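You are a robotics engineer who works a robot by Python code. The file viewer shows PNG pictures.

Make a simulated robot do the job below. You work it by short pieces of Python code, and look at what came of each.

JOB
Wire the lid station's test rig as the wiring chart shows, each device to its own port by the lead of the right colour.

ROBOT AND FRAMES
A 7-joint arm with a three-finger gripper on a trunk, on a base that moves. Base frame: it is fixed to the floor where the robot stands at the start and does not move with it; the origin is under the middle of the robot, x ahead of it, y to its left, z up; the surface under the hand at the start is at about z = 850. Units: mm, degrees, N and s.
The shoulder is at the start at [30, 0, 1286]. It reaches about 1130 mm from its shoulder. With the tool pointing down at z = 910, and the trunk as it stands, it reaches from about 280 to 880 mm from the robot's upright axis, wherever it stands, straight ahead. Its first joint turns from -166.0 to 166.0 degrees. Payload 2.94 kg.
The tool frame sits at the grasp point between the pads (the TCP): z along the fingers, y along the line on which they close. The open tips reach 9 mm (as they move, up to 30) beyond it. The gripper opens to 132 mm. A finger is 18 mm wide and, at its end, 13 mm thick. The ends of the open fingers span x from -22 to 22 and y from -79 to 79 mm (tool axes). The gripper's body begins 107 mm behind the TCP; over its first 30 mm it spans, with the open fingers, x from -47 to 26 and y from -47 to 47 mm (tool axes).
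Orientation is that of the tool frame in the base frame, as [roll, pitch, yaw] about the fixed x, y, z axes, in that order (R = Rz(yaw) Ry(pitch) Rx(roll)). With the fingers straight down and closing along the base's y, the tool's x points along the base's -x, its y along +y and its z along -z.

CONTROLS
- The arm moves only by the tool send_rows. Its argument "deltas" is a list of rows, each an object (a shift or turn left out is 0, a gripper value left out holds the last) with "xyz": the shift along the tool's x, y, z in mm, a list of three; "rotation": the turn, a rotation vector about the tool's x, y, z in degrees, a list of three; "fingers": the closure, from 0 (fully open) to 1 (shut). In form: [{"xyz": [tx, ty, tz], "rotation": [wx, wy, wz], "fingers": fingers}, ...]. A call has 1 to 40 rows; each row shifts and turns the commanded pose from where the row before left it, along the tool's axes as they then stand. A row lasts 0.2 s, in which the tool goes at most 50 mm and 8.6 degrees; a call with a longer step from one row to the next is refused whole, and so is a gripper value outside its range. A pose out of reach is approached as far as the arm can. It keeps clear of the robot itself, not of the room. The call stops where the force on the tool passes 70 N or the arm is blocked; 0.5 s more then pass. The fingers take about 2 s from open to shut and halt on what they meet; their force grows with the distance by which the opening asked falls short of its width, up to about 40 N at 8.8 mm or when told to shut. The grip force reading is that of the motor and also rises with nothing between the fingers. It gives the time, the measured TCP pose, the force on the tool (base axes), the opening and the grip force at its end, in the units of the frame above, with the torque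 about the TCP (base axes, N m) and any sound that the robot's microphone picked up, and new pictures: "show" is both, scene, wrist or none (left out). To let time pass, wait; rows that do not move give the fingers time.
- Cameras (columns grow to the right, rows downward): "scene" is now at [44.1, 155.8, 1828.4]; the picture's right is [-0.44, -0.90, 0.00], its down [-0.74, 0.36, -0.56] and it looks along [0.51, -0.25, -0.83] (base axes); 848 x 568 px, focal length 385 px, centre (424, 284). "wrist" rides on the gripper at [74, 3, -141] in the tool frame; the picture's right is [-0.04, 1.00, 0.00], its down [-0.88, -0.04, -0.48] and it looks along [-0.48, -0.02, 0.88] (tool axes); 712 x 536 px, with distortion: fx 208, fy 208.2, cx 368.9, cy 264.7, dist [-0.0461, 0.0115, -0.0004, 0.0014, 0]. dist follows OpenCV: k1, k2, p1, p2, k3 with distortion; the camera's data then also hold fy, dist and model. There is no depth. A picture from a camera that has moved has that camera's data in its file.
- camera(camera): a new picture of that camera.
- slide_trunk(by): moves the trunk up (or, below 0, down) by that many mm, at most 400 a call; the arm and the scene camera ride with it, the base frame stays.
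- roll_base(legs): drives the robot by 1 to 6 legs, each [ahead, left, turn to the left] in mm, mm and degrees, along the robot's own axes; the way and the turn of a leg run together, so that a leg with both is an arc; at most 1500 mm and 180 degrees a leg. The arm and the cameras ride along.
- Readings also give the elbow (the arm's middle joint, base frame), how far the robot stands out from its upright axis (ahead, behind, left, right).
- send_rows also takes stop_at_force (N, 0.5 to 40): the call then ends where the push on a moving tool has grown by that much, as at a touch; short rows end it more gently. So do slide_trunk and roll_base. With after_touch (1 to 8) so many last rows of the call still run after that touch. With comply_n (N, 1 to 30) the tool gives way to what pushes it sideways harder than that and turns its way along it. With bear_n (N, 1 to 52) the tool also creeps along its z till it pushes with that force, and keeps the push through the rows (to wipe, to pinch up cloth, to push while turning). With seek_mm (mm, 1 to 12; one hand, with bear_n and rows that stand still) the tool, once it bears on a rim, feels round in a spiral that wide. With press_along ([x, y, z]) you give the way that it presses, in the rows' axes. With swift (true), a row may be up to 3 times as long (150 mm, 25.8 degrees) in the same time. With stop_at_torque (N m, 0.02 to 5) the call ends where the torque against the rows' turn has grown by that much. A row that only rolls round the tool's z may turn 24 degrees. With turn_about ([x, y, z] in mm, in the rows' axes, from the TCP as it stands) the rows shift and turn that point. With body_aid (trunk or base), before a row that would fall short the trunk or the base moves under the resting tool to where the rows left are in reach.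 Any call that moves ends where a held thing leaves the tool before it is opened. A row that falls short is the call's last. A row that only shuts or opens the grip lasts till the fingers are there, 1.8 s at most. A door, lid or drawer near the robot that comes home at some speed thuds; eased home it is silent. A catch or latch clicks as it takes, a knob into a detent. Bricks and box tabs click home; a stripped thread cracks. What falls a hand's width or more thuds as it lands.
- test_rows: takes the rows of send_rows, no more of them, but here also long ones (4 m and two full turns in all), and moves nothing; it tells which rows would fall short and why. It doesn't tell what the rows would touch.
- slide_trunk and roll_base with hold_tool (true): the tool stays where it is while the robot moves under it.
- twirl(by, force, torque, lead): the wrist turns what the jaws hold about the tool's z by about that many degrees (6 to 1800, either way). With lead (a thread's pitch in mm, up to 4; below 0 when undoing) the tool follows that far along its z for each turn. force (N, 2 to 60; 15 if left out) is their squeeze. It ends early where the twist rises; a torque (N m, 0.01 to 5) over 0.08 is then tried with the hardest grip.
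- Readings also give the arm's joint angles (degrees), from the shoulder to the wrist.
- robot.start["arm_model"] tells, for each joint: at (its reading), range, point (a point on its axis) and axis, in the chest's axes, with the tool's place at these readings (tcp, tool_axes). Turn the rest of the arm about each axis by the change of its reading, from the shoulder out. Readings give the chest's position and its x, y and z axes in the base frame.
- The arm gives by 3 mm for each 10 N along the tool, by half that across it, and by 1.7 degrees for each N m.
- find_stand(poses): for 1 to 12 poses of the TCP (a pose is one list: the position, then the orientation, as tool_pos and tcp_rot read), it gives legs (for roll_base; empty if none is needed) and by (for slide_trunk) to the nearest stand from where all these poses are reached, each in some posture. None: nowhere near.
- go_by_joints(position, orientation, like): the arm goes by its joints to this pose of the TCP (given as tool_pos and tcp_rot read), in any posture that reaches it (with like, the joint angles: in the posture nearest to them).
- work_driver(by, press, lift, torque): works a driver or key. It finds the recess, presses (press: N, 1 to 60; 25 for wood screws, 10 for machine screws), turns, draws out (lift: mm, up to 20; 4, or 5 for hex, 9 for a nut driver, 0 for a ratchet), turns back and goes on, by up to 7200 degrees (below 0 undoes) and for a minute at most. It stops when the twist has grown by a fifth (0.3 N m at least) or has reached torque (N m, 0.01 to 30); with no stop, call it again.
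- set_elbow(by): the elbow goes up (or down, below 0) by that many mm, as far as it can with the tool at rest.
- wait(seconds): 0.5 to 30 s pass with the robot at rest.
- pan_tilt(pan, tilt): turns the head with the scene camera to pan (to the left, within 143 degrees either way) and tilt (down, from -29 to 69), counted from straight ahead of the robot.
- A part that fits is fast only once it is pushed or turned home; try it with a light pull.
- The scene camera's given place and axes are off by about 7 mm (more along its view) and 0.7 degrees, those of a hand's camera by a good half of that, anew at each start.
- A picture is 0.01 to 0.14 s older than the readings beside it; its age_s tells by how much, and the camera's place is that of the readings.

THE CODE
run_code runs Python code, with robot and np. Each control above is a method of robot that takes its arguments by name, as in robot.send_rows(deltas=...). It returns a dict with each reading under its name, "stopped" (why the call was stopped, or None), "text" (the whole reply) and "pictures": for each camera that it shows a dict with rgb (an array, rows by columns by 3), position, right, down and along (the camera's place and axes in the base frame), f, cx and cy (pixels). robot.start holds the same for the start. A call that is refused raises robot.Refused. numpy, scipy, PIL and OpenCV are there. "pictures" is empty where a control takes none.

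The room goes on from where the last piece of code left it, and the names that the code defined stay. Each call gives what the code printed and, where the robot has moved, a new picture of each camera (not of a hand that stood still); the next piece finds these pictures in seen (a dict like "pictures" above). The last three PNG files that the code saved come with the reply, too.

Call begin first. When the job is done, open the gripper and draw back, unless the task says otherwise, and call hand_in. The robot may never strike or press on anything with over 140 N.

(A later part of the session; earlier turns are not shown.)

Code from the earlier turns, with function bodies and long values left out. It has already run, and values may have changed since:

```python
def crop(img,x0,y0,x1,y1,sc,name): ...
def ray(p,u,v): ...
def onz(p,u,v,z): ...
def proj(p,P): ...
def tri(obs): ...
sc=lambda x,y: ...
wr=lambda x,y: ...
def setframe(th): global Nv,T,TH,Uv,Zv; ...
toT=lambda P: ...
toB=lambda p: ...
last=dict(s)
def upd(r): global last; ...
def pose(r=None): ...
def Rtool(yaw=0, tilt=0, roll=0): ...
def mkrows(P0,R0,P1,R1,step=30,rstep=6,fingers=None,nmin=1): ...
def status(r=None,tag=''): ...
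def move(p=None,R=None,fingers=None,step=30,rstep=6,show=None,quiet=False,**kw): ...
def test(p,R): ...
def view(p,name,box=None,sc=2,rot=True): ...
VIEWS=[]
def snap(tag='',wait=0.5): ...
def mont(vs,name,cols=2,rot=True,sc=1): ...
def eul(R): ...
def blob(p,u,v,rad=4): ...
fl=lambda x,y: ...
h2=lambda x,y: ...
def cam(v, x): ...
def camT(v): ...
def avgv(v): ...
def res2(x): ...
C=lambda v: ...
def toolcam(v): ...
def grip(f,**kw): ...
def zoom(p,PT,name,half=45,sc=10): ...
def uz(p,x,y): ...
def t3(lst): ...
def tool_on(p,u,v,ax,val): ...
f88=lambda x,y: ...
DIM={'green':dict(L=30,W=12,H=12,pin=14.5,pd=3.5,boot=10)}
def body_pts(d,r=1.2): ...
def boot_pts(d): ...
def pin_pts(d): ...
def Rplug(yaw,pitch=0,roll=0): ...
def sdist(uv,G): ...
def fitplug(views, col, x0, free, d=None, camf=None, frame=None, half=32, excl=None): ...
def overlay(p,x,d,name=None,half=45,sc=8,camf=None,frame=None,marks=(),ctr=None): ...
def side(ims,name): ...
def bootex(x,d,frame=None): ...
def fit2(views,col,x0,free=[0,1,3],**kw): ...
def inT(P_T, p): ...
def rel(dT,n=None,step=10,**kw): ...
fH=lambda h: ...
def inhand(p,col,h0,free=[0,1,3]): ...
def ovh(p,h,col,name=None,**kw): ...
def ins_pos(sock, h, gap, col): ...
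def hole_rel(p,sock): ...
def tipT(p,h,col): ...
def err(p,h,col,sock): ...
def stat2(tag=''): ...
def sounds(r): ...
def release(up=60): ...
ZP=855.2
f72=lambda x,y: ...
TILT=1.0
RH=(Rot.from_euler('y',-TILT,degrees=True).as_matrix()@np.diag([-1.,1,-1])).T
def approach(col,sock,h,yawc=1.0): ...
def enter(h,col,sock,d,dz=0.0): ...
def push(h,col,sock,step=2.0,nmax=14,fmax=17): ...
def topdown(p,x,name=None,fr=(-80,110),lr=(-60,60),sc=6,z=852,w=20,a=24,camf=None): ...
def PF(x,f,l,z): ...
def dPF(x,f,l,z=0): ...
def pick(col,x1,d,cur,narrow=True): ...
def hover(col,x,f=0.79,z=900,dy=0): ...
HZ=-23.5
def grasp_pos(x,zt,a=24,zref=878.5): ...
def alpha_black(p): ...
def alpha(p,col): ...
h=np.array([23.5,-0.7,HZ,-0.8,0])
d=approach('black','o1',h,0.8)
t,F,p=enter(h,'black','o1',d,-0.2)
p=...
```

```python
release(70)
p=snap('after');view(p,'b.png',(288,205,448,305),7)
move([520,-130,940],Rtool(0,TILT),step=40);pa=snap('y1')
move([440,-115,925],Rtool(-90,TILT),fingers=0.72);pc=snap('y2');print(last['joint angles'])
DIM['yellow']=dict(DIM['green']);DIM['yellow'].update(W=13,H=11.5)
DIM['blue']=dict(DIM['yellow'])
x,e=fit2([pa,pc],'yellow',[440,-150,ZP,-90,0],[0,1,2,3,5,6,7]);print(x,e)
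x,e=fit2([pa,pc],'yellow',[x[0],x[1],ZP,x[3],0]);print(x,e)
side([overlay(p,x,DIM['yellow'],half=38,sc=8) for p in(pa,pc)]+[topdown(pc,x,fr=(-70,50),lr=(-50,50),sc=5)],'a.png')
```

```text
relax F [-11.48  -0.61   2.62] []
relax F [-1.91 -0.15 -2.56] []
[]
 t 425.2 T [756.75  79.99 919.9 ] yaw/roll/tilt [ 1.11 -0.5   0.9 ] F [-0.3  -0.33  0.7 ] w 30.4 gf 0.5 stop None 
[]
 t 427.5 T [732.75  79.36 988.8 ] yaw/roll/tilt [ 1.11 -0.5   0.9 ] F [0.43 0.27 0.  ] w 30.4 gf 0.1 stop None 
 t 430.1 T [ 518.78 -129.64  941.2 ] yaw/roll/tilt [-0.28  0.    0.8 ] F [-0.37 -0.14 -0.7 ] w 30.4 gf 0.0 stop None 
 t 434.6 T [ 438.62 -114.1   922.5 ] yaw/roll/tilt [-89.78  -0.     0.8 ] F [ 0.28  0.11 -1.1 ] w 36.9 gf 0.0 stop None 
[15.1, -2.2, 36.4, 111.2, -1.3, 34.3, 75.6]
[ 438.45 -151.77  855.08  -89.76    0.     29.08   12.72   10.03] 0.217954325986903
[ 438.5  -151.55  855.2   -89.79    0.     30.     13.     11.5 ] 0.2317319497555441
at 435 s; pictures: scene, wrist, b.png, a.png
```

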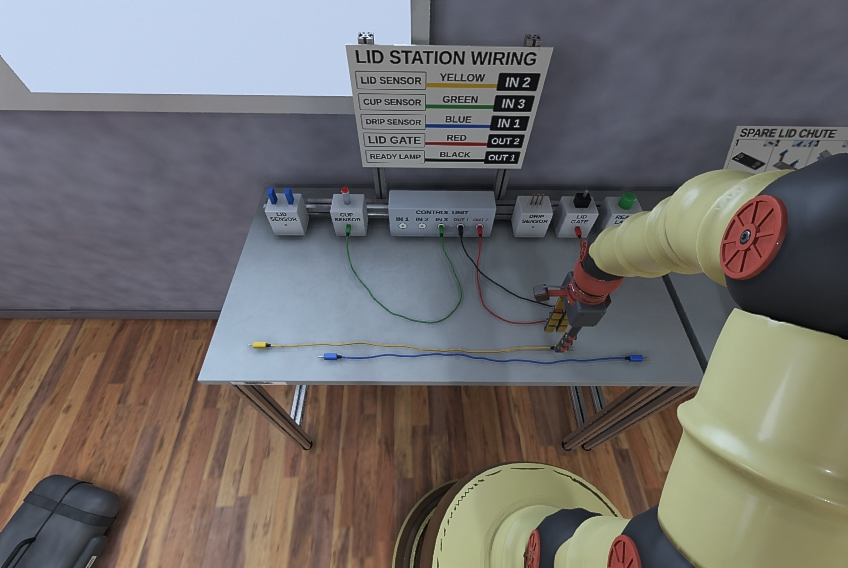

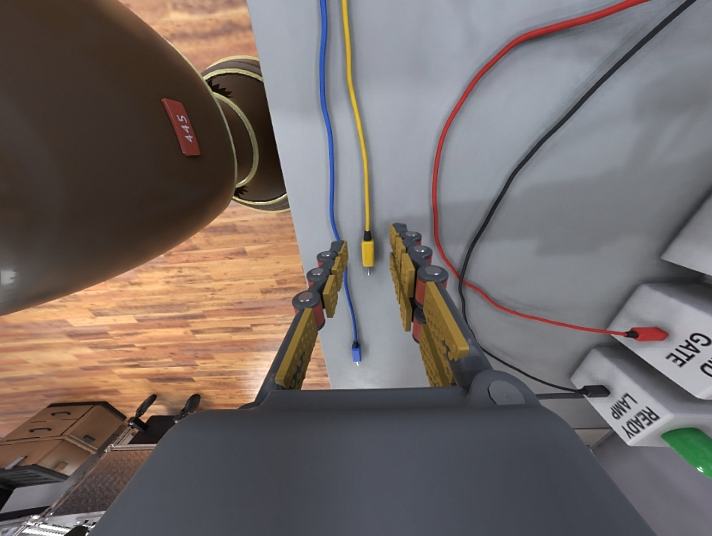

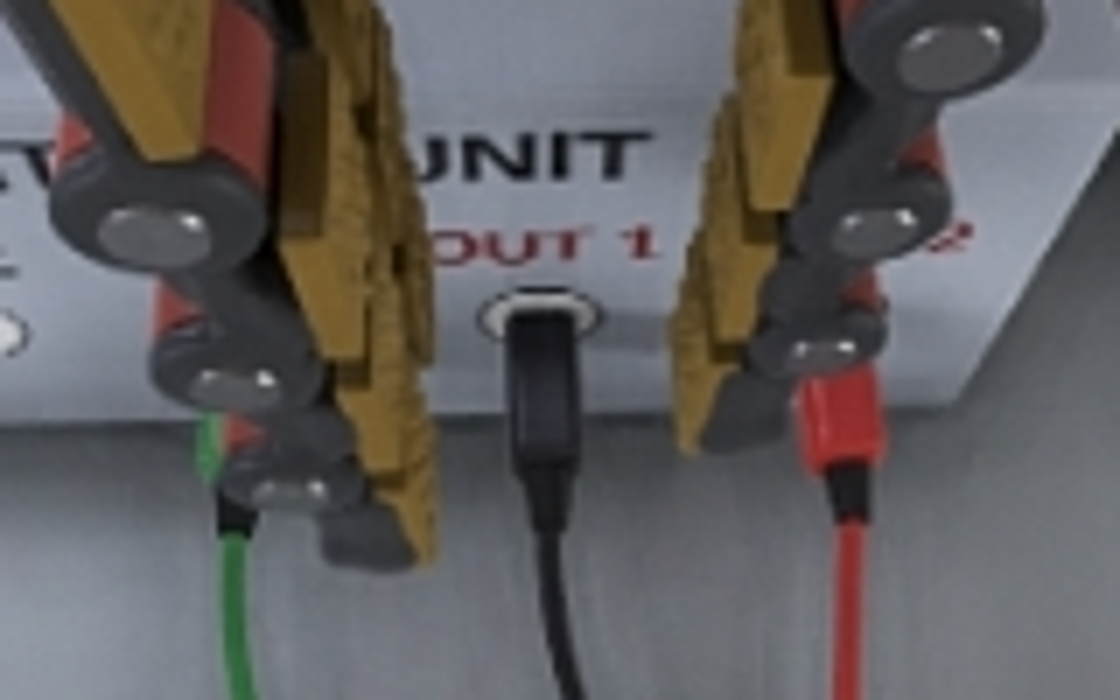

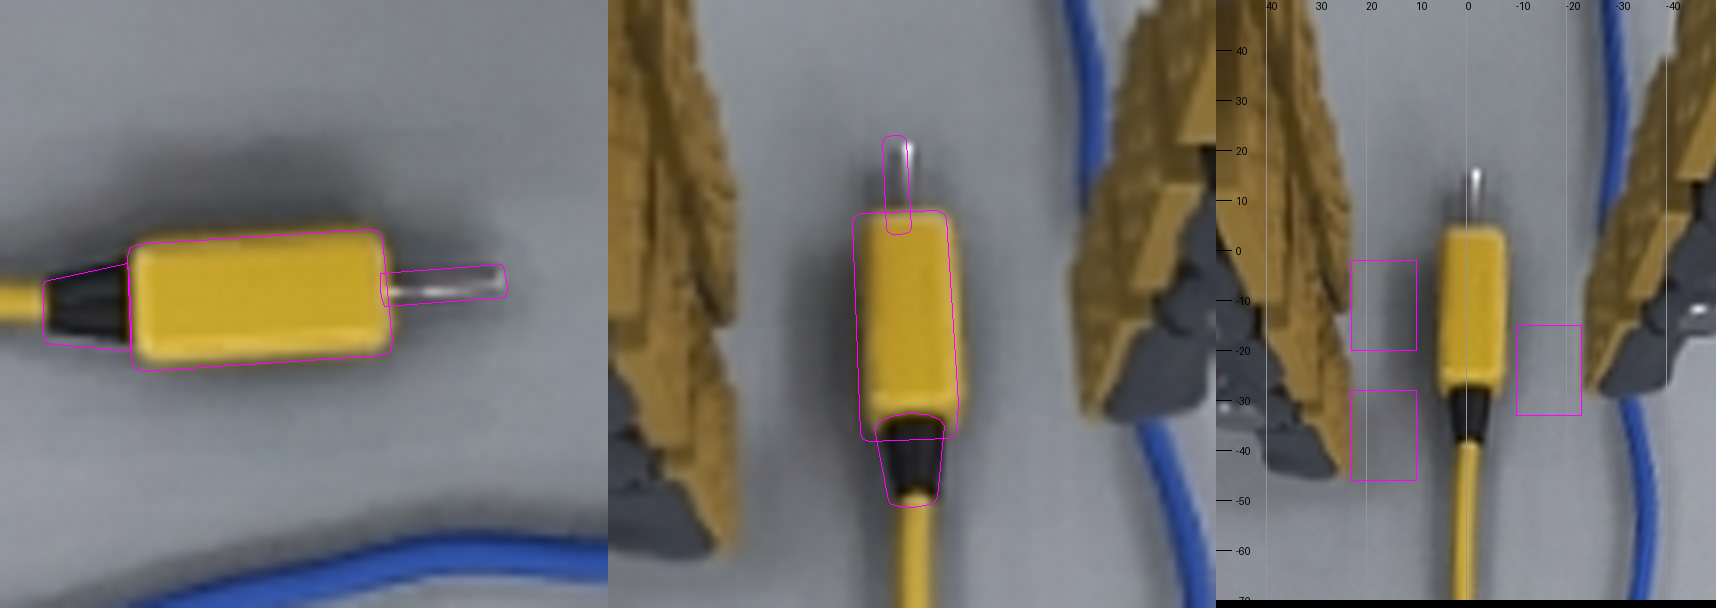

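```python
def fit_tight(p,col,x0):
    x0=np.array(x0[:5],float);d=DIM[col]
    c=C(p);Rp=Rplug(x0[3]);uvb=proj(c,toB(body_pts(d)@Rp.T+x0[:3]));be=bootex(x0,d)
    ex=lambda c,G: be(c,G)|(sdist(uvb,G)>3.5)
    return fitplug([p],col,x0,[0,1,3],excl=ex)
x,e=fit_tight(pc,'yellow',x);print(x,e)
move(grasp_pos(x,896),Rtool(x[3],TILT),fingers=0.8,step=15)
p=snap('y3');x1,e=fit_tight(p,'yellow',x);print(x1,e);cur=toT(avgv(p)['P']);d=grasp_pos(x1,896)-cur;print(d)
overlay(p,x1,DIM['yellow'],'a.png',half=45,sc=9)
```

```text
[ 437.35 -151.38  855.2   -90.55    0.     30.     13.     11.5 ] 0.17355972562896652
 t 436.1 T [ 438.25 -127.22  896.6 ] yaw/roll/tilt [-90.68   0.2    1.2 ] F [0.04 0.45 0.7 ] w 25.8 gf 0.1 stop None 
[ 438.44 -151.06  855.2   -89.95    0.     30.     13.     11.5 ] 0.23563311900204442
[-0.93  0.63 -0.43]
at 437 s; pictures: scene, wrist, a.png
```

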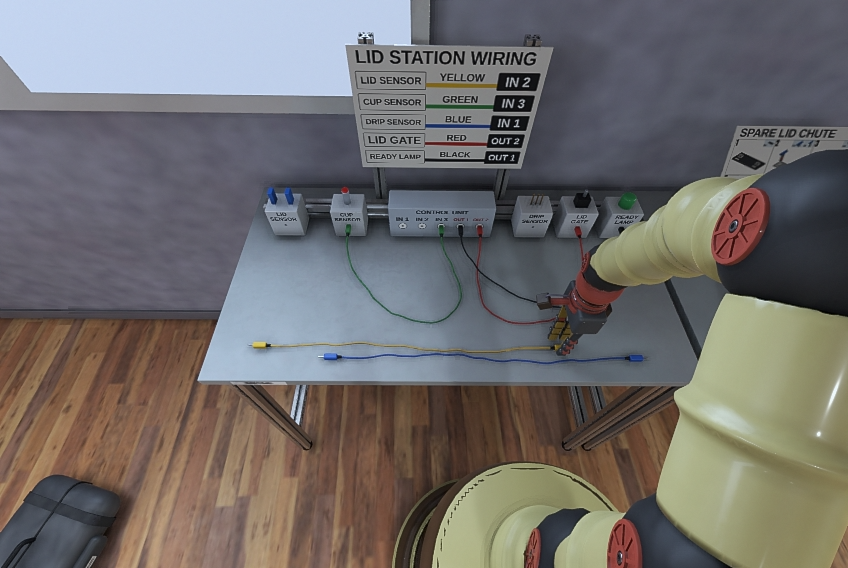

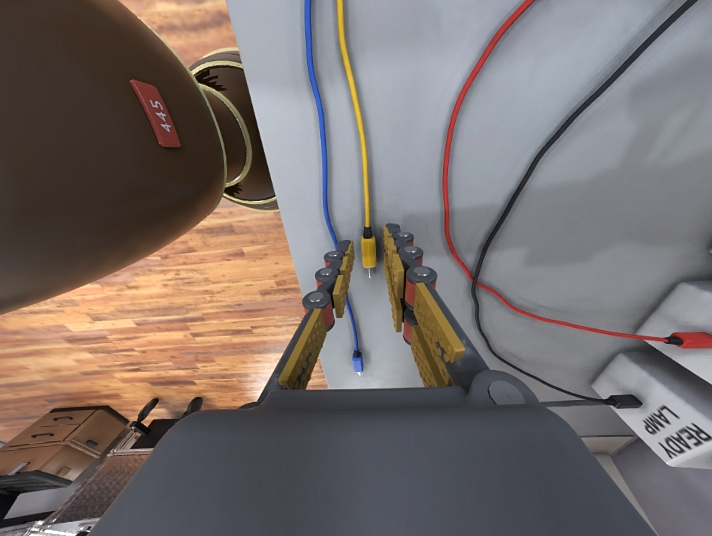

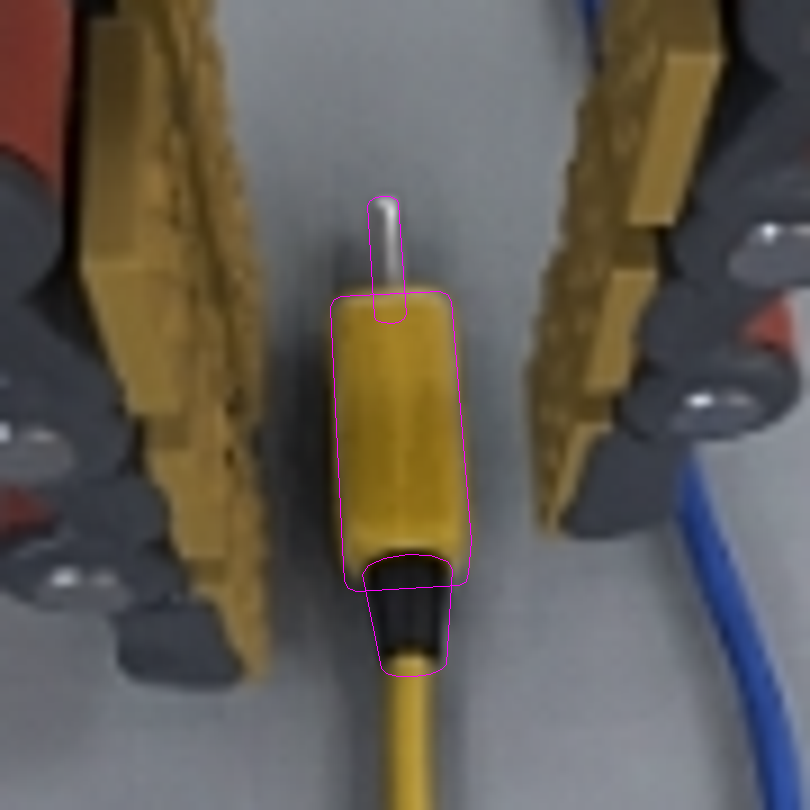

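```python
def pick2(col,x1,d,cur):
    d=d+dPF(x1,0,0.5);d[2]=891-cur[2];rel(d,step=5)
    grip(0.86)
    r=rel([0,0,-17],n=24,stop_at_force=4);status()
    z=pose()[0][2]
    p0=snap('pre');print('F',last['mean force'])
    if z>881.0 or not r['stopped']:
        print('unexpected touch height',z);overlay(p0,x1,DIM[col],'a.png');return None
    hh=RH.T@inT(x1[:3],p0);print('h from table',hh)
    grip(1.0);p=snap('held',1.0);status();print('F',last['mean force'])
    rel([0,0,8],step=2);print('w',last['grip_width'])
    if last['grip_width']>10: rel([0,0,42],step=10)
    p2=snap('lift');status()
    h=np.array([hh[0],-0.7,HZ,-0.8,0])
    side([overlay(p0,x1,DIM[col],half=32,sc=8),ovh(p,h,col,half=32,sc=8),ovh(p2,h,col,half=32,sc=8)],'a.png')
    return h
h=pick2('yellow',x1,d,cur)
```

```text
t 442.7 T [ 436.97 -126.97  880.  ] yaw/roll/tilt [-90.68   0.2    1.1 ] F [ 0.46 -0.36  1.7 ] w 18.8 gf 0.0 stop stopped in row 20: the force on the tool changed by as much as was asked; the commanded pose now lies on the row's line, as far along as the tool got 
F [-0.53, -0.62, 2.18]
h from table [ 24.36   0.15 -24.53]
 t 445.4 T [ 436.97 -126.97  879.6 ] yaw/roll/tilt [-90.68   0.1    1.1 ] F [0.33 1.09 0.2 ] w 12.8 gf 40.1 stop None 
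F [-0.07, 0.0, 0.41]
w 12.8
 t 448.5 T [ 436.57 -125.94  929.4 ] yaw/roll/tilt [-90.68   0.1    1.1 ] F [ 0.26  0.42 -0.3 ] w 12.8 gf 39.9 stop None
at 448 s; pictures: scene, wrist, a.png
```

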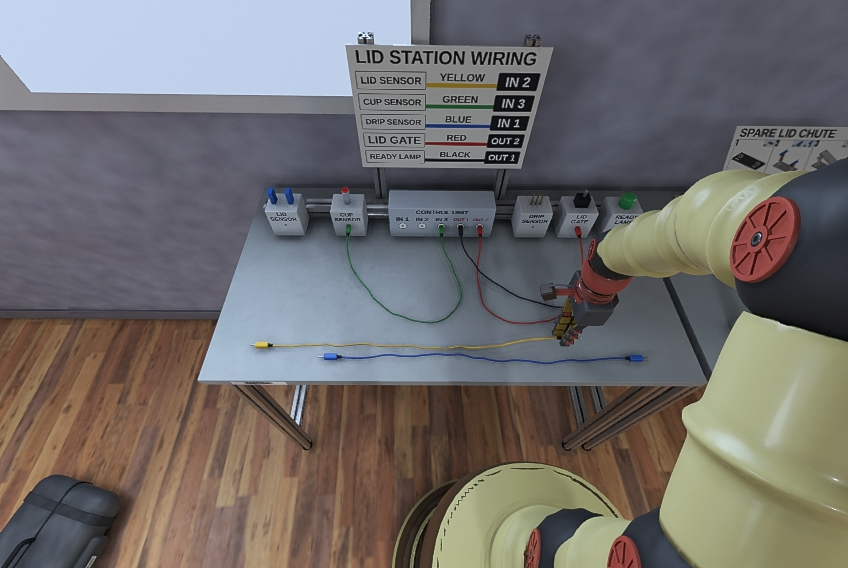

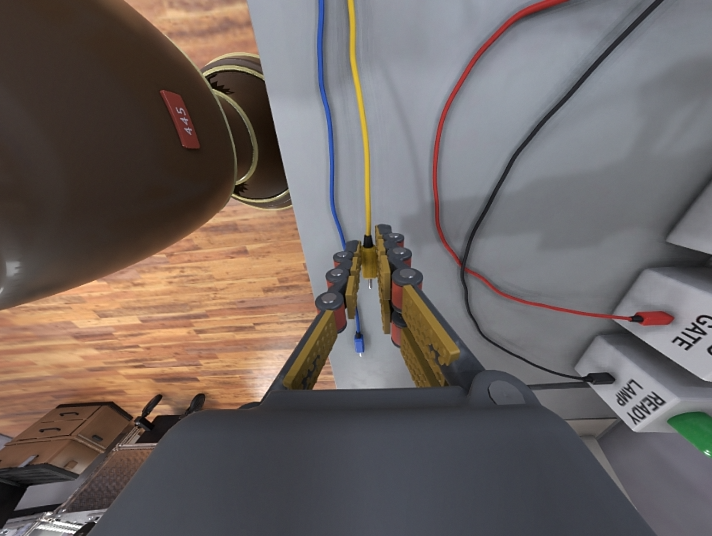

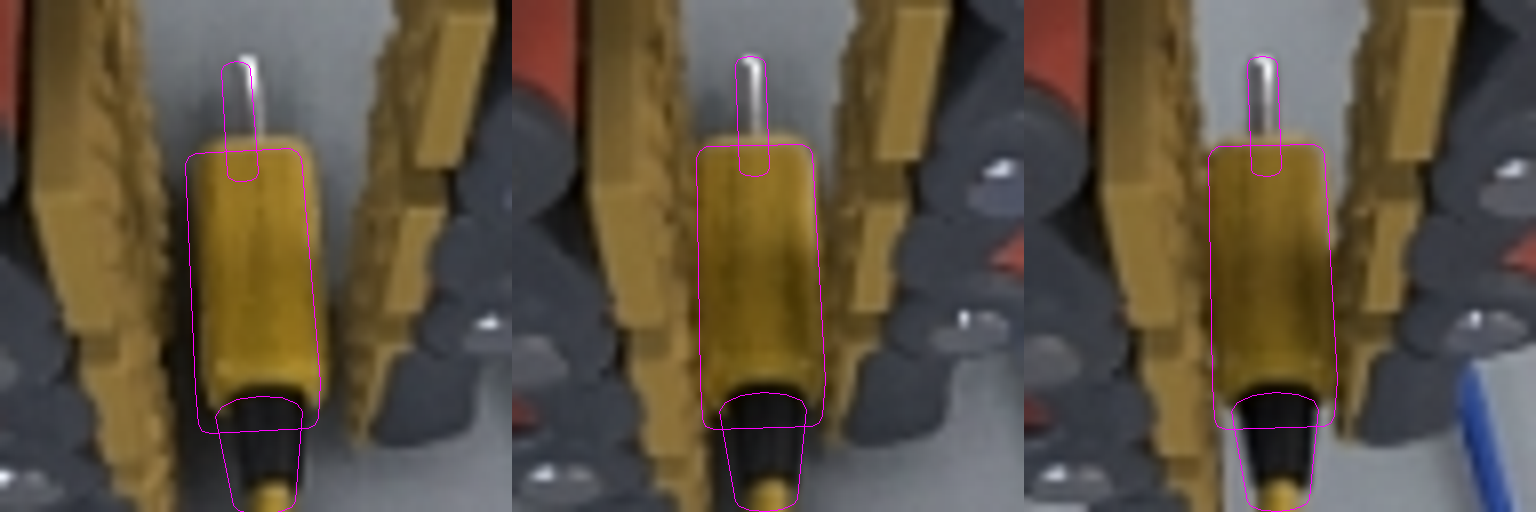

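```python
h=np.array([25.3,-0.7,-23.9,-0.8,0])
r=move([520,-30,1000],Rtool(-65,TILT),step=18,rstep=5)
r=move([630,140,995],Rtool(-25,TILT),step=18,rstep=5)
r=move([685,184,945],Rtool(0.8,TILT),step=15,rstep=5)
d=approach('yellow','in2',h,0.8)
```

```text
t 450.8 T [522.2  -29.84 999.9 ] yaw/roll/tilt [-64.89  -0.3    0.7 ] F [-0.38  0.71  0.3 ] w 12.8 gf 39.6 stop None 
 t 453.8 T [628.92 139.03 994.5 ] yaw/roll/tilt [-25.29  -0.2    1.4 ] F [ 0.94 -0.49 -0.5 ] w 13.0 gf 39.6 stop None 
 t 455.9 T [685.69 185.1  945.2 ] yaw/roll/tilt [ 0.72 -0.1   1.1 ] F [-0.75 -0.29  0.3 ] w 13.0 gf 40.1 stop None 
 t 457.3 T [710.04 183.72 917.4 ] yaw/roll/tilt [1.22 0.3  1.1 ] F [-1.25  1.02 -0.1 ] w 13.0 gf 40.3 stop None 
F [-0.04 -0.03 -0.37]
hole [779.81 183.37 894.24] map [779.81 183.49 894.14] blob [369.76 311.99 166.    17.  ] hole-tip [29.21 -0.63  1.1 ]
 t 459.9 T [732.58 181.2  920.3 ] yaw/roll/tilt [1.22 0.3  1.1 ] F [ 0.42 -0.26 -0.6 ] w 13.0 gf 39.7 stop None 
hole [779.81 183.2  893.55] map [779.81 183.49 894.14] blob [370.17 292.82 127.67  19.  ] hole-tip [ 7.34  0.3  -2.07]
at 460 s; pictures: scene, wrist, a.png
```

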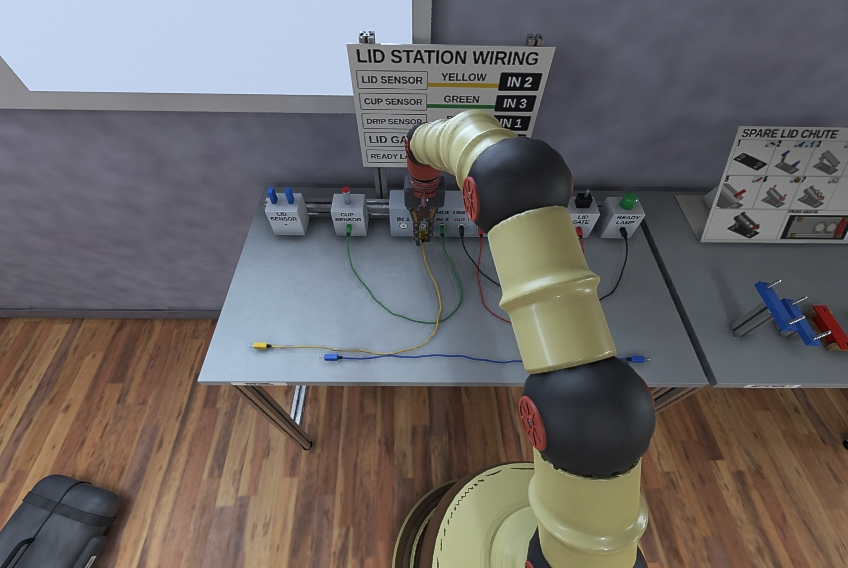

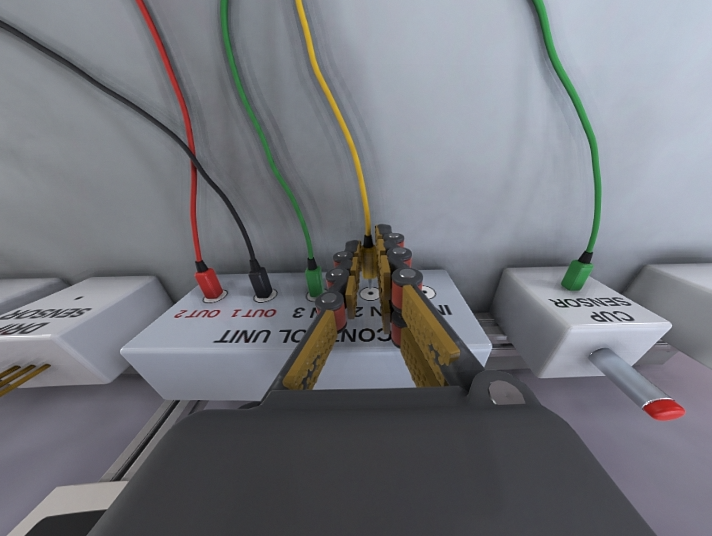

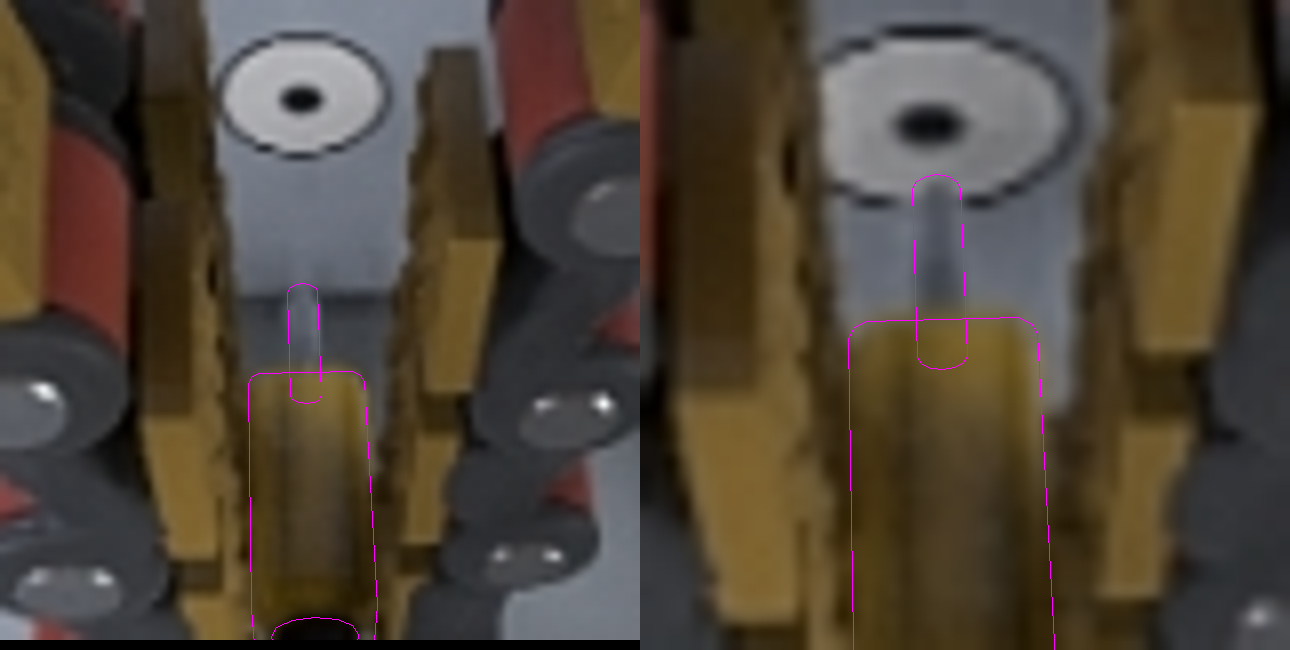

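```python
rel([3,0.2,-1.0],n=3);p=snap('ap3');d=err(p,h,'yellow','in2');print(tipT(p,h,'yellow'))
t,F,p=enter(h,'yellow','in2',d,float(np.clip(d[2]*0.5,-0.6,0.6)))
if -F[0]<7: p,ok=push(h,'yellow','in2');print(ok)
view(p,'b.png',(338,245,398,305),14)
```

```text
hole [779.81 184.81 894.6 ] map [779.81 183.49 894.14] blob [370.19 291.68 113.    19.  ] hole-tip [3.91 0.36 0.65]
[775.9  184.45 893.94]
[]
entered [ 2.33  0.66 -0.87] F [-0.5   1.33 -1.89]
depth/off [ 4.18  0.03 -0.58] F [-2.8   0.98 -0.02] w 13.0 []
depth/off [ 5.43  0.84 -0.73] F [-4.55  0.84  0.84] w 12.6 []
depth/off [ 7.96  0.24 -0.73] F [-3.77  0.78  1.35] w 12.6 []
depth/off [ 8.65  0.72 -1.  ] F [-6.77  1.03  0.07] w 12.6 []
depth/off [ 9.35  0.59 -0.84] F [-10.56   0.65   2.05] w 12.6 []
depth/off [12.21  0.13 -0.47] F [-8.44  0.72  2.52] w 12.6 []
depth/off [13.53  0.22 -1.78] F [-9.13  0.93  1.34] w 12.6 ['heard: snap']
depth/off [14.54  0.23 -0.29] F [-13.56   0.55   1.42] w 12.6 []
depth/off [14.22  0.46 -0.12] F [-18.37   0.92   2.47] w 12.6 []
True
at 474 s; pictures: scene, wrist, b.png
```

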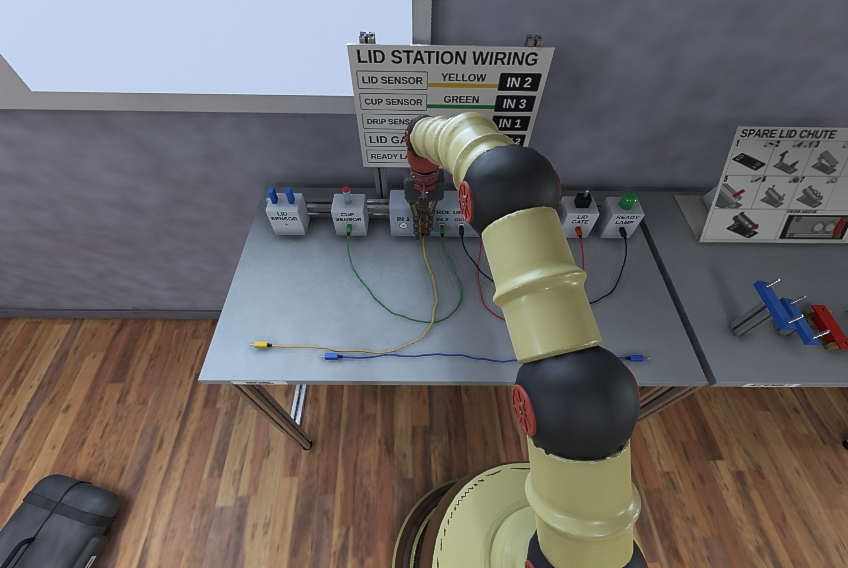

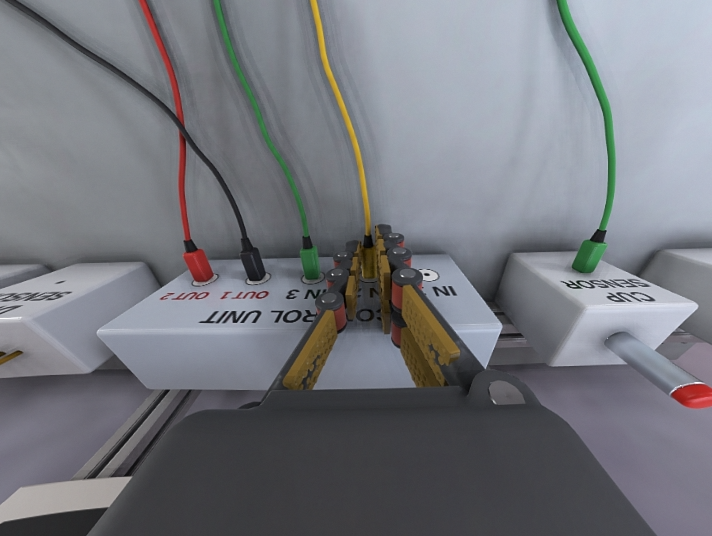

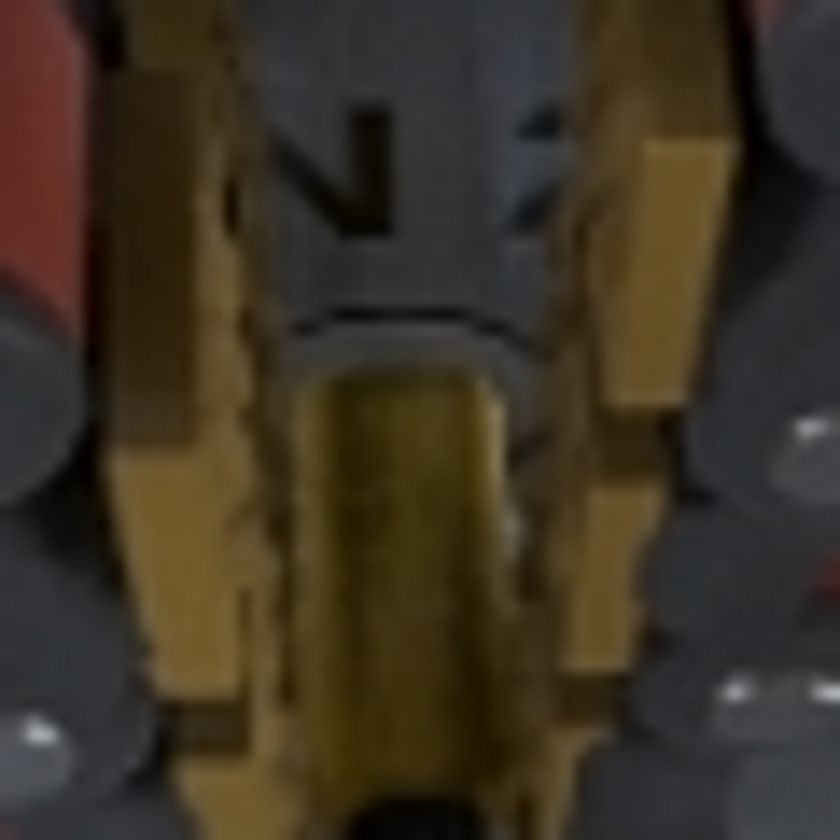

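```python
release(70)
p=snap('after');view(p,'b.png',(288,205,448,305),7)
move([580,250,1020],Rtool(30,TILT),step=35)
r=upd(robot.roll_base(legs=[[0,170,0]]));print(r['text']);status()
move([445,545,925],Rtool(90,TILT),step=35,fingers=0.72);print(last['joint angles'])
pc=snap('yl1');x,e=fit2([pc],'yellow',[445,578,ZP,88,0]);print(x,e)
side([overlay(pc,x,DIM['yellow'],half=38,sc=8),topdown(pc,x,fr=(-70,50),lr=(-50,50),sc=5)],'a.png')
```

```text
relax F [-9.99  0.97 -0.31] []
relax F [-5.81  1.39 -1.88] []
relax F [-3.25  1.4  -2.79] []
[]
 t 478.9 T [754.91 183.65 918.2 ] yaw/roll/tilt [1.32 0.3  0.4 ] F [-0.75 -0.29  0.  ] w 30.1 gf 0.0 stop None 
[]
 t 481.3 T [731.3  185.32 989.6 ] yaw/roll/tilt [1.22 0.2  1.  ] F [-0.54  0.01 -0.5 ] w 30.1 gf 0.1 stop None 
 t 483.8 T [ 578.68  248.25 1021.  ] yaw/roll/tilt [29.91 -0.2   0.7 ] F [-0.2   0.24  0.6 ] w 30.1 gf 0.1 stop None 
time: 485.8
tool_pos: [692.6, 183.2, 1020.1]
tcp_rot: [-179.7, 0.7, -171.3]
contact_force: [0.6, 0.2, 0.6]
torque: [0.0, 0.02, 0.03]
grip_width: 30.1
finger_force: 0.0
joint angles: [-24.6, 14.2, 24.7, 85.1, -0.1, 55.0, -5.4]
elbow: [321.6, 161.6, 1488.0]
trunk travel left (down, up): [-188.0, 352.0]
robot x, y, heading: [67.0, 157.4, -21.3]
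stands out: [637.0, 286.0, 310.0, 270.0]
chest position: [68.2, 160.0, 1123.6]
chest axes: [[0.9308, -0.3654, -0.0046], [0.3654, 0.9308, -0.0034], [0.0055, 0.0015, 1.0]]
head pan, tilt: [0.1, 55.0]
 t 485.8 T [ 579.35  421.44 1020.1 ] yaw/roll/tilt [29.91 -0.3   0.7 ] F [0.49 0.4  0.6 ] w 30.1 gf 0.0 stop None 
 t 489.0 T [446.47 544.06 925.7 ] yaw/roll/tilt [90.02  0.    1.  ] F [ 0.31 -0.52 -0.3 ] w 36.6 gf 0.1 stop None 
[-41.9, 13.2, 31.6, 92.3, 1.1, 42.0, -49.2]
[442.47 567.33 855.2   87.71   0.    30.    13.    11.5 ] 0.10853362344451394
at 489 s; pictures: scene, wrist, b.png, a.png
```

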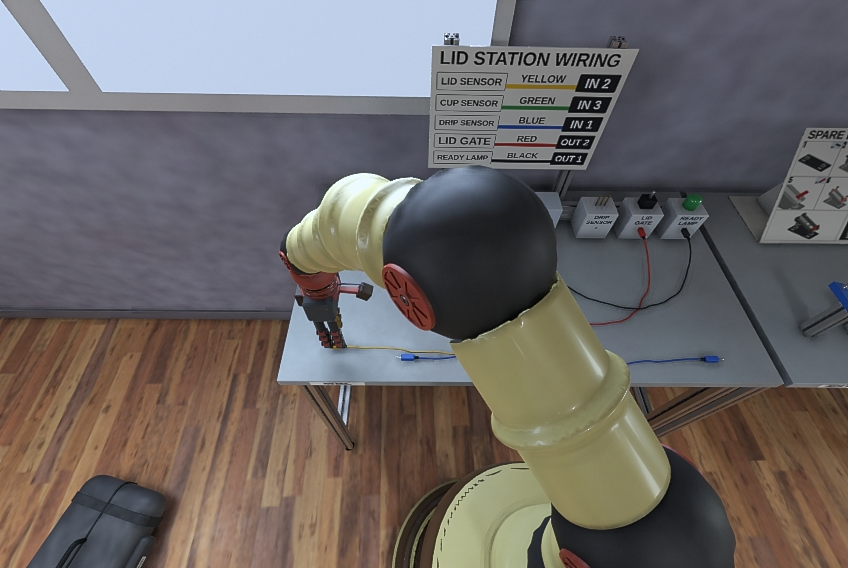

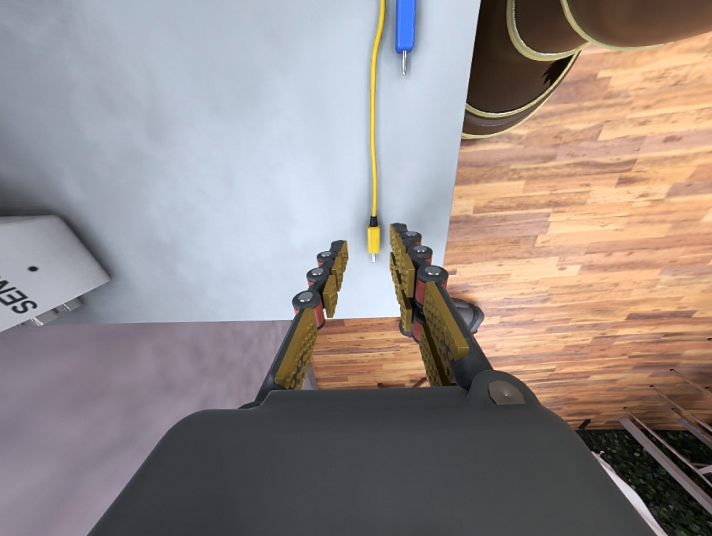

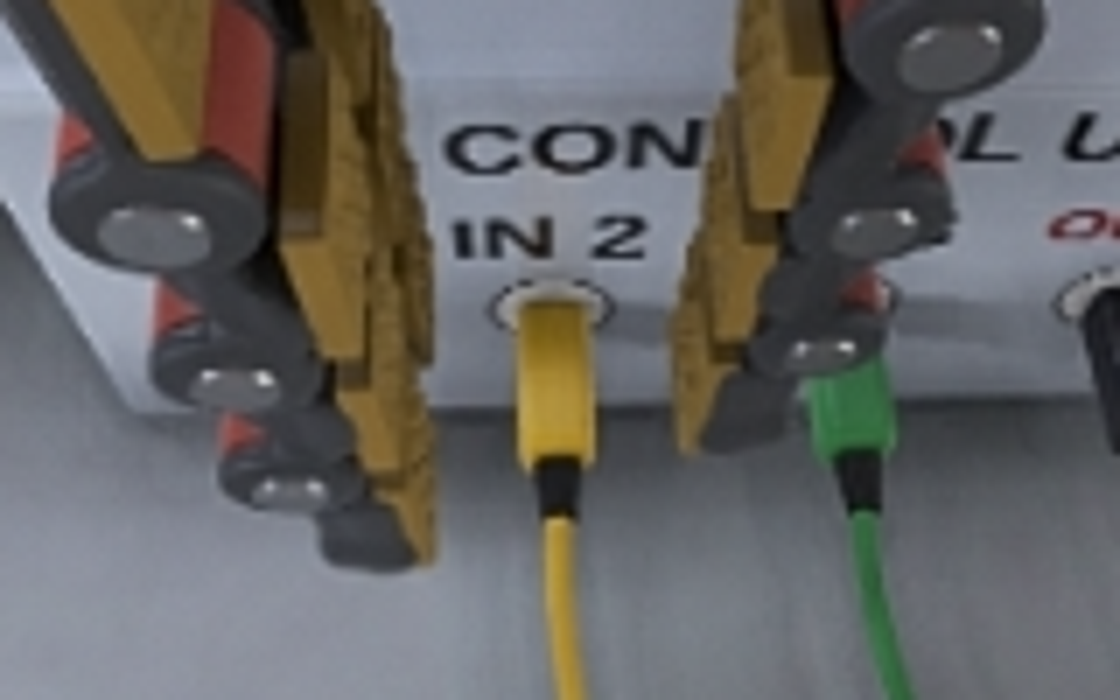

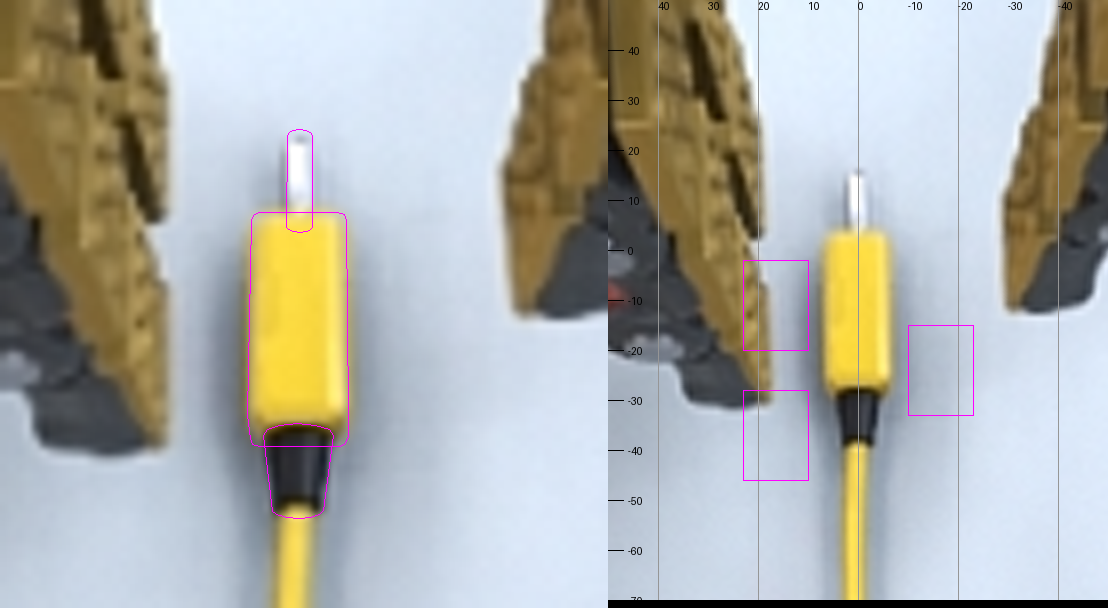

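```python
move(grasp_pos(x,896),Rtool(x[3],TILT),fingers=0.8,step=12)
p=snap('yl2');x1,e=fit_tight(p,'yellow',x);print(x1,e);cur=toT(avgv(p)['P']);d=grasp_pos(x1,896)-cur;print(d)
if np.linalg.norm(d)<4 and abs(x1[3]-x[3])<2: h=pick2('yellow',x1,d,cur)
```

```text
t 490.5 T [442.17 541.85 895.5 ] yaw/roll/tilt [87.52  0.1   1.3 ] F [-0.47 -0.72 -0.1 ] w 26.0 gf 0.0 stop None 
[441.75 566.75 855.2   88.07   0.    30.    13.    11.5 ] 0.13006854022570558
[ 0.05 -0.1   1.27]
 t 497.2 T [440.52 543.36 879.5 ] yaw/roll/tilt [87.52  0.2   1.2 ] F [ 0.47  0.72 -0.2 ] w 18.5 gf 0.1 stop stopped in row 22: the force on the tool changed by as much as was asked; the commanded pose now lies on the row's line, as far along as the tool got 
F [-0.03, 0.26, -0.02]
h from table [ 23.98   0.05 -24.95]
 t 500.0 T [440.52 543.36 879.6 ] yaw/roll/tilt [87.52  0.2   1.2 ] F [ 0.35 -0.08 -1.2 ] w 12.6 gf 40.4 stop None 
F [0.05, 0.06, -0.01]
w 12.6
 t 503.0 T [441.43 543.49 929.2 ] yaw/roll/tilt [87.52  0.2   1.2 ] F [-0.53  1.08  0.8 ] w 12.6 gf 39.8 stop None
at 503 s; pictures: scene, wrist, a.png
```

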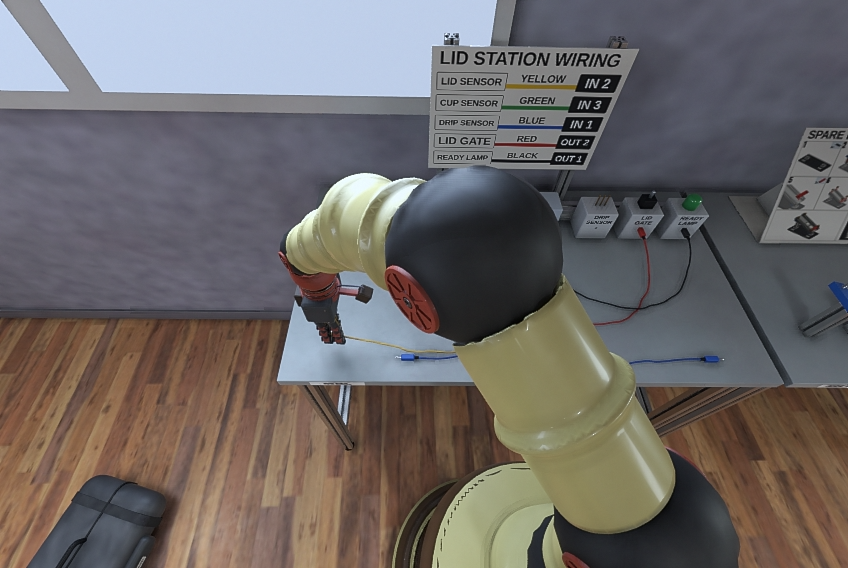

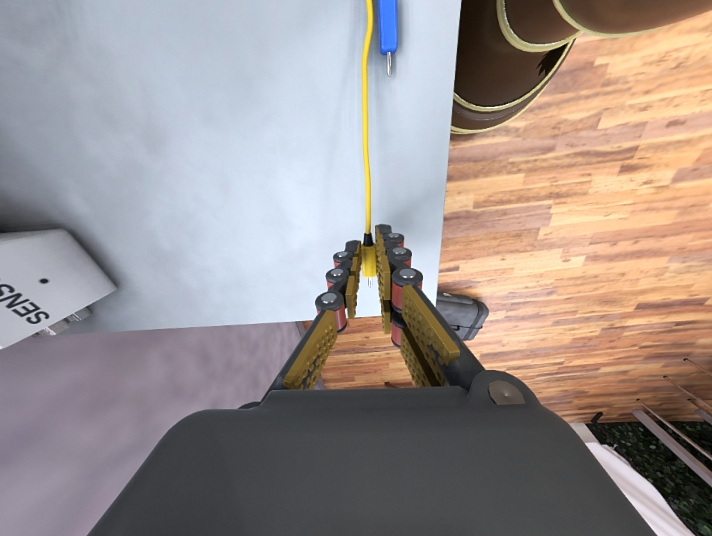

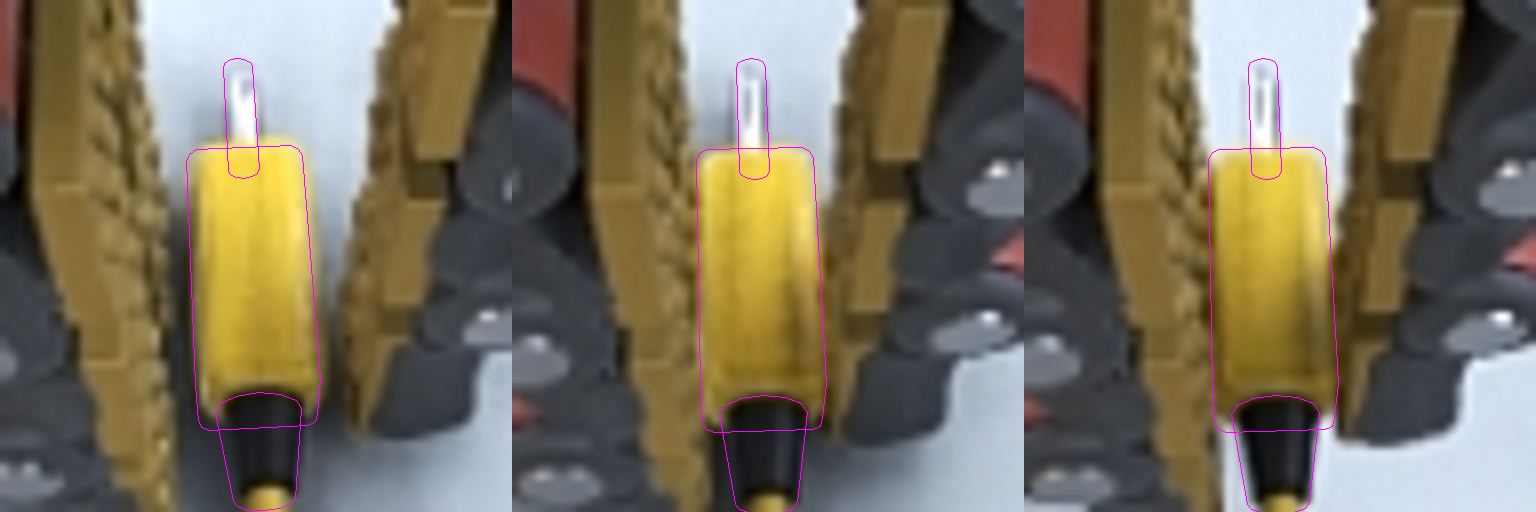

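```python
print(*[(toT(a),b) for a,b in[tri([(C(VIEWS[8]),*fl(768,676)),(C(VIEWS[0]),*h2(38,372))]),tri([(C(VIEWS[8]),*fl(826,674)),(C(VIEWS[0]),*h2(108,370))])]])
h=np.array([24.4,-0.7,-24.0,-0.8,0])
r=move([550,555,975],Rtool(55,TILT),step=18,rstep=5)
r=move([675,552,945],Rtool(0.8,TILT),step=15,rstep=5)
d=approach('yellow','lid',h,0.8)
```

```text
(array([821.23, 583.77, 980.76]), [1.8757305307363112, 1.8757305307362493]) (array([820.04, 535.67, 982.16]), [0.8328785641471331, 0.8328785641469051])
 t 505.0 T [549.88 555.67 973.4 ] yaw/roll/tilt [55.51 -0.3   0.9 ] F [ 1.29  0.82 -0.9 ] w 12.6 gf 39.7 stop None 
 t 508.3 T [675.93 550.11 946.2 ] yaw/roll/tilt [0.73 0.5  1.2 ] F [-0.46  0.36 -0.5 ] w 13.2 gf 39.6 stop None 
 t 510.4 T [710.59 552.3  919.5 ] yaw/roll/tilt [ 0.61 -0.2   0.8 ] F [ 0.31 -0.52  0.3 ] w 13.2 gf 40.1 stop None 
F [-0.03  0.04 -0.34]
hole [779.77 552.07 895.29] map [779.77 551.31 894.89] blob [370.42 311.49 149.33  20.  ] hole-tip [30.75 -0.26 -0.32]
 t 512.8 T [734.71 552.33 918.8 ] yaw/roll/tilt [ 0.61 -0.2   0.7 ] F [-0.84 -0.33 -0.1 ] w 12.7 gf 39.6 stop None 
hole [779.77 551.93 895.02] map [779.77 551.31 894.89] blob [369.87 292.24 101.    16.  ] hole-tip [ 5.94 -0.    0.11]
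at 513 s; pictures: scene, wrist, a.png
```

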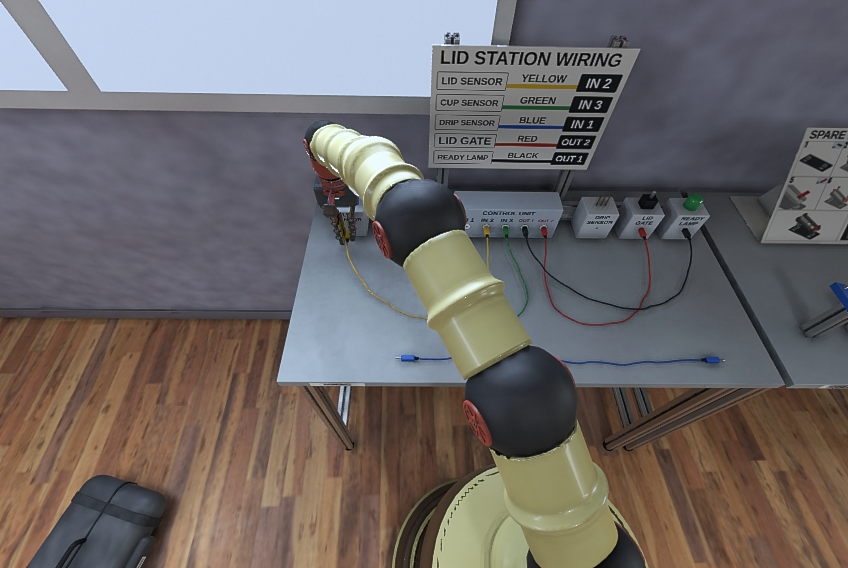

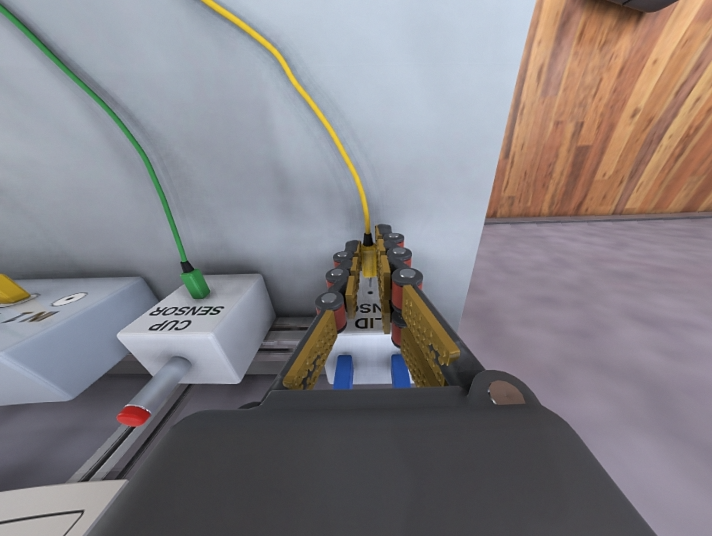

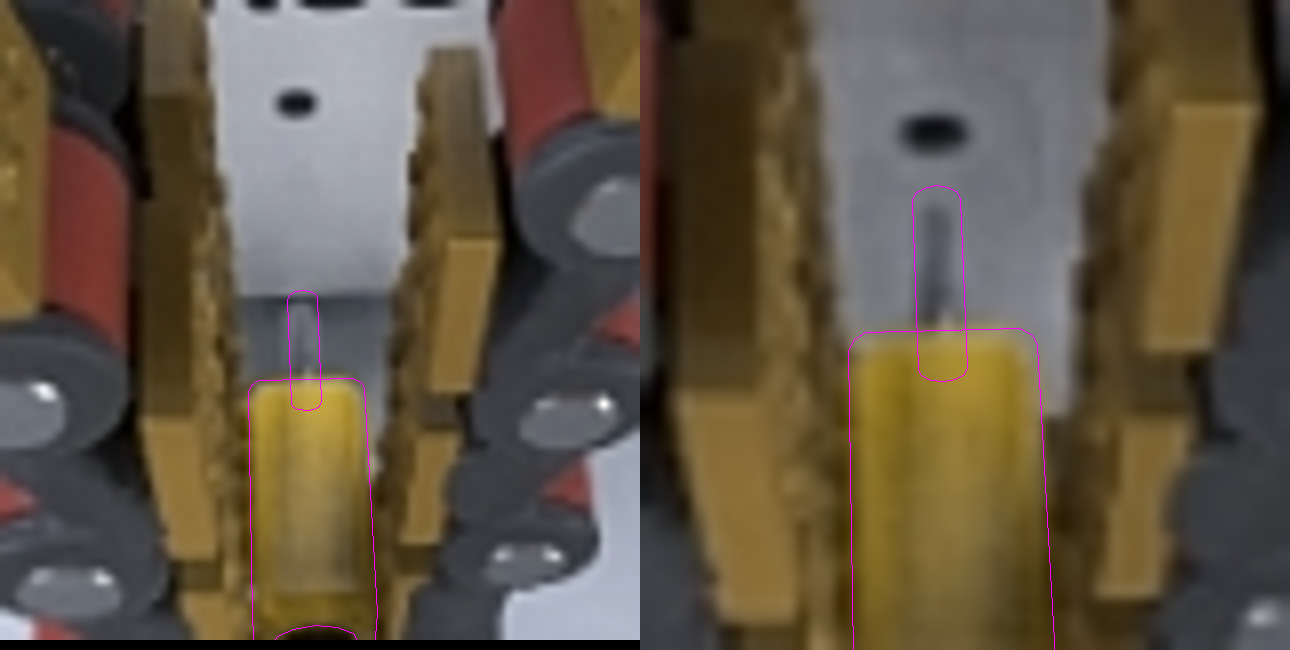

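```python
t,F,p=enter(h,'yellow','lid',d,0.0)
if -F[0]<7: p,ok=push(h,'yellow','lid');print(ok)
view(p,'b.png',(338,245,398,305),14)
```

```text
[]
entered [ 3.02  0.34 -0.86] F [-0.12  0.07  0.2 ]
depth/off [ 3.42 -0.06 -1.94] F [-1.58 -0.75 -0.64] w 12.7 []
depth/off [ 5.27  0.04 -1.24] F [-4.2  -1.26 -1.49] w 12.7 []
depth/off [ 8.1  -0.06 -1.12] F [-3.4  -1.42 -0.17] w 12.7 []
depth/off [ 8.33  0.04 -0.52] F [-6.19 -1.78 -1.54] w 12.7 []
depth/off [ 9.42  0.34 -0.82] F [-8.79 -0.33  0.47] w 12.7 []
depth/off [13.53  0.28 -1.21] F [-8.95  0.18  1.03] w 12.7 []
depth/off [13.6   0.25 -1.47] F [-9.01 -1.6   0.22] w 12.7 ['heard: snap']
depth/off [14.96  0.49 -0.59] F [-11.37  -0.82   0.47] w 12.7 []
depth/off [14.99  0.49 -0.63] F [-17.11  -0.57   2.8 ] w 12.7 []
True
at 525 s; pictures: scene, wrist, b.png
```

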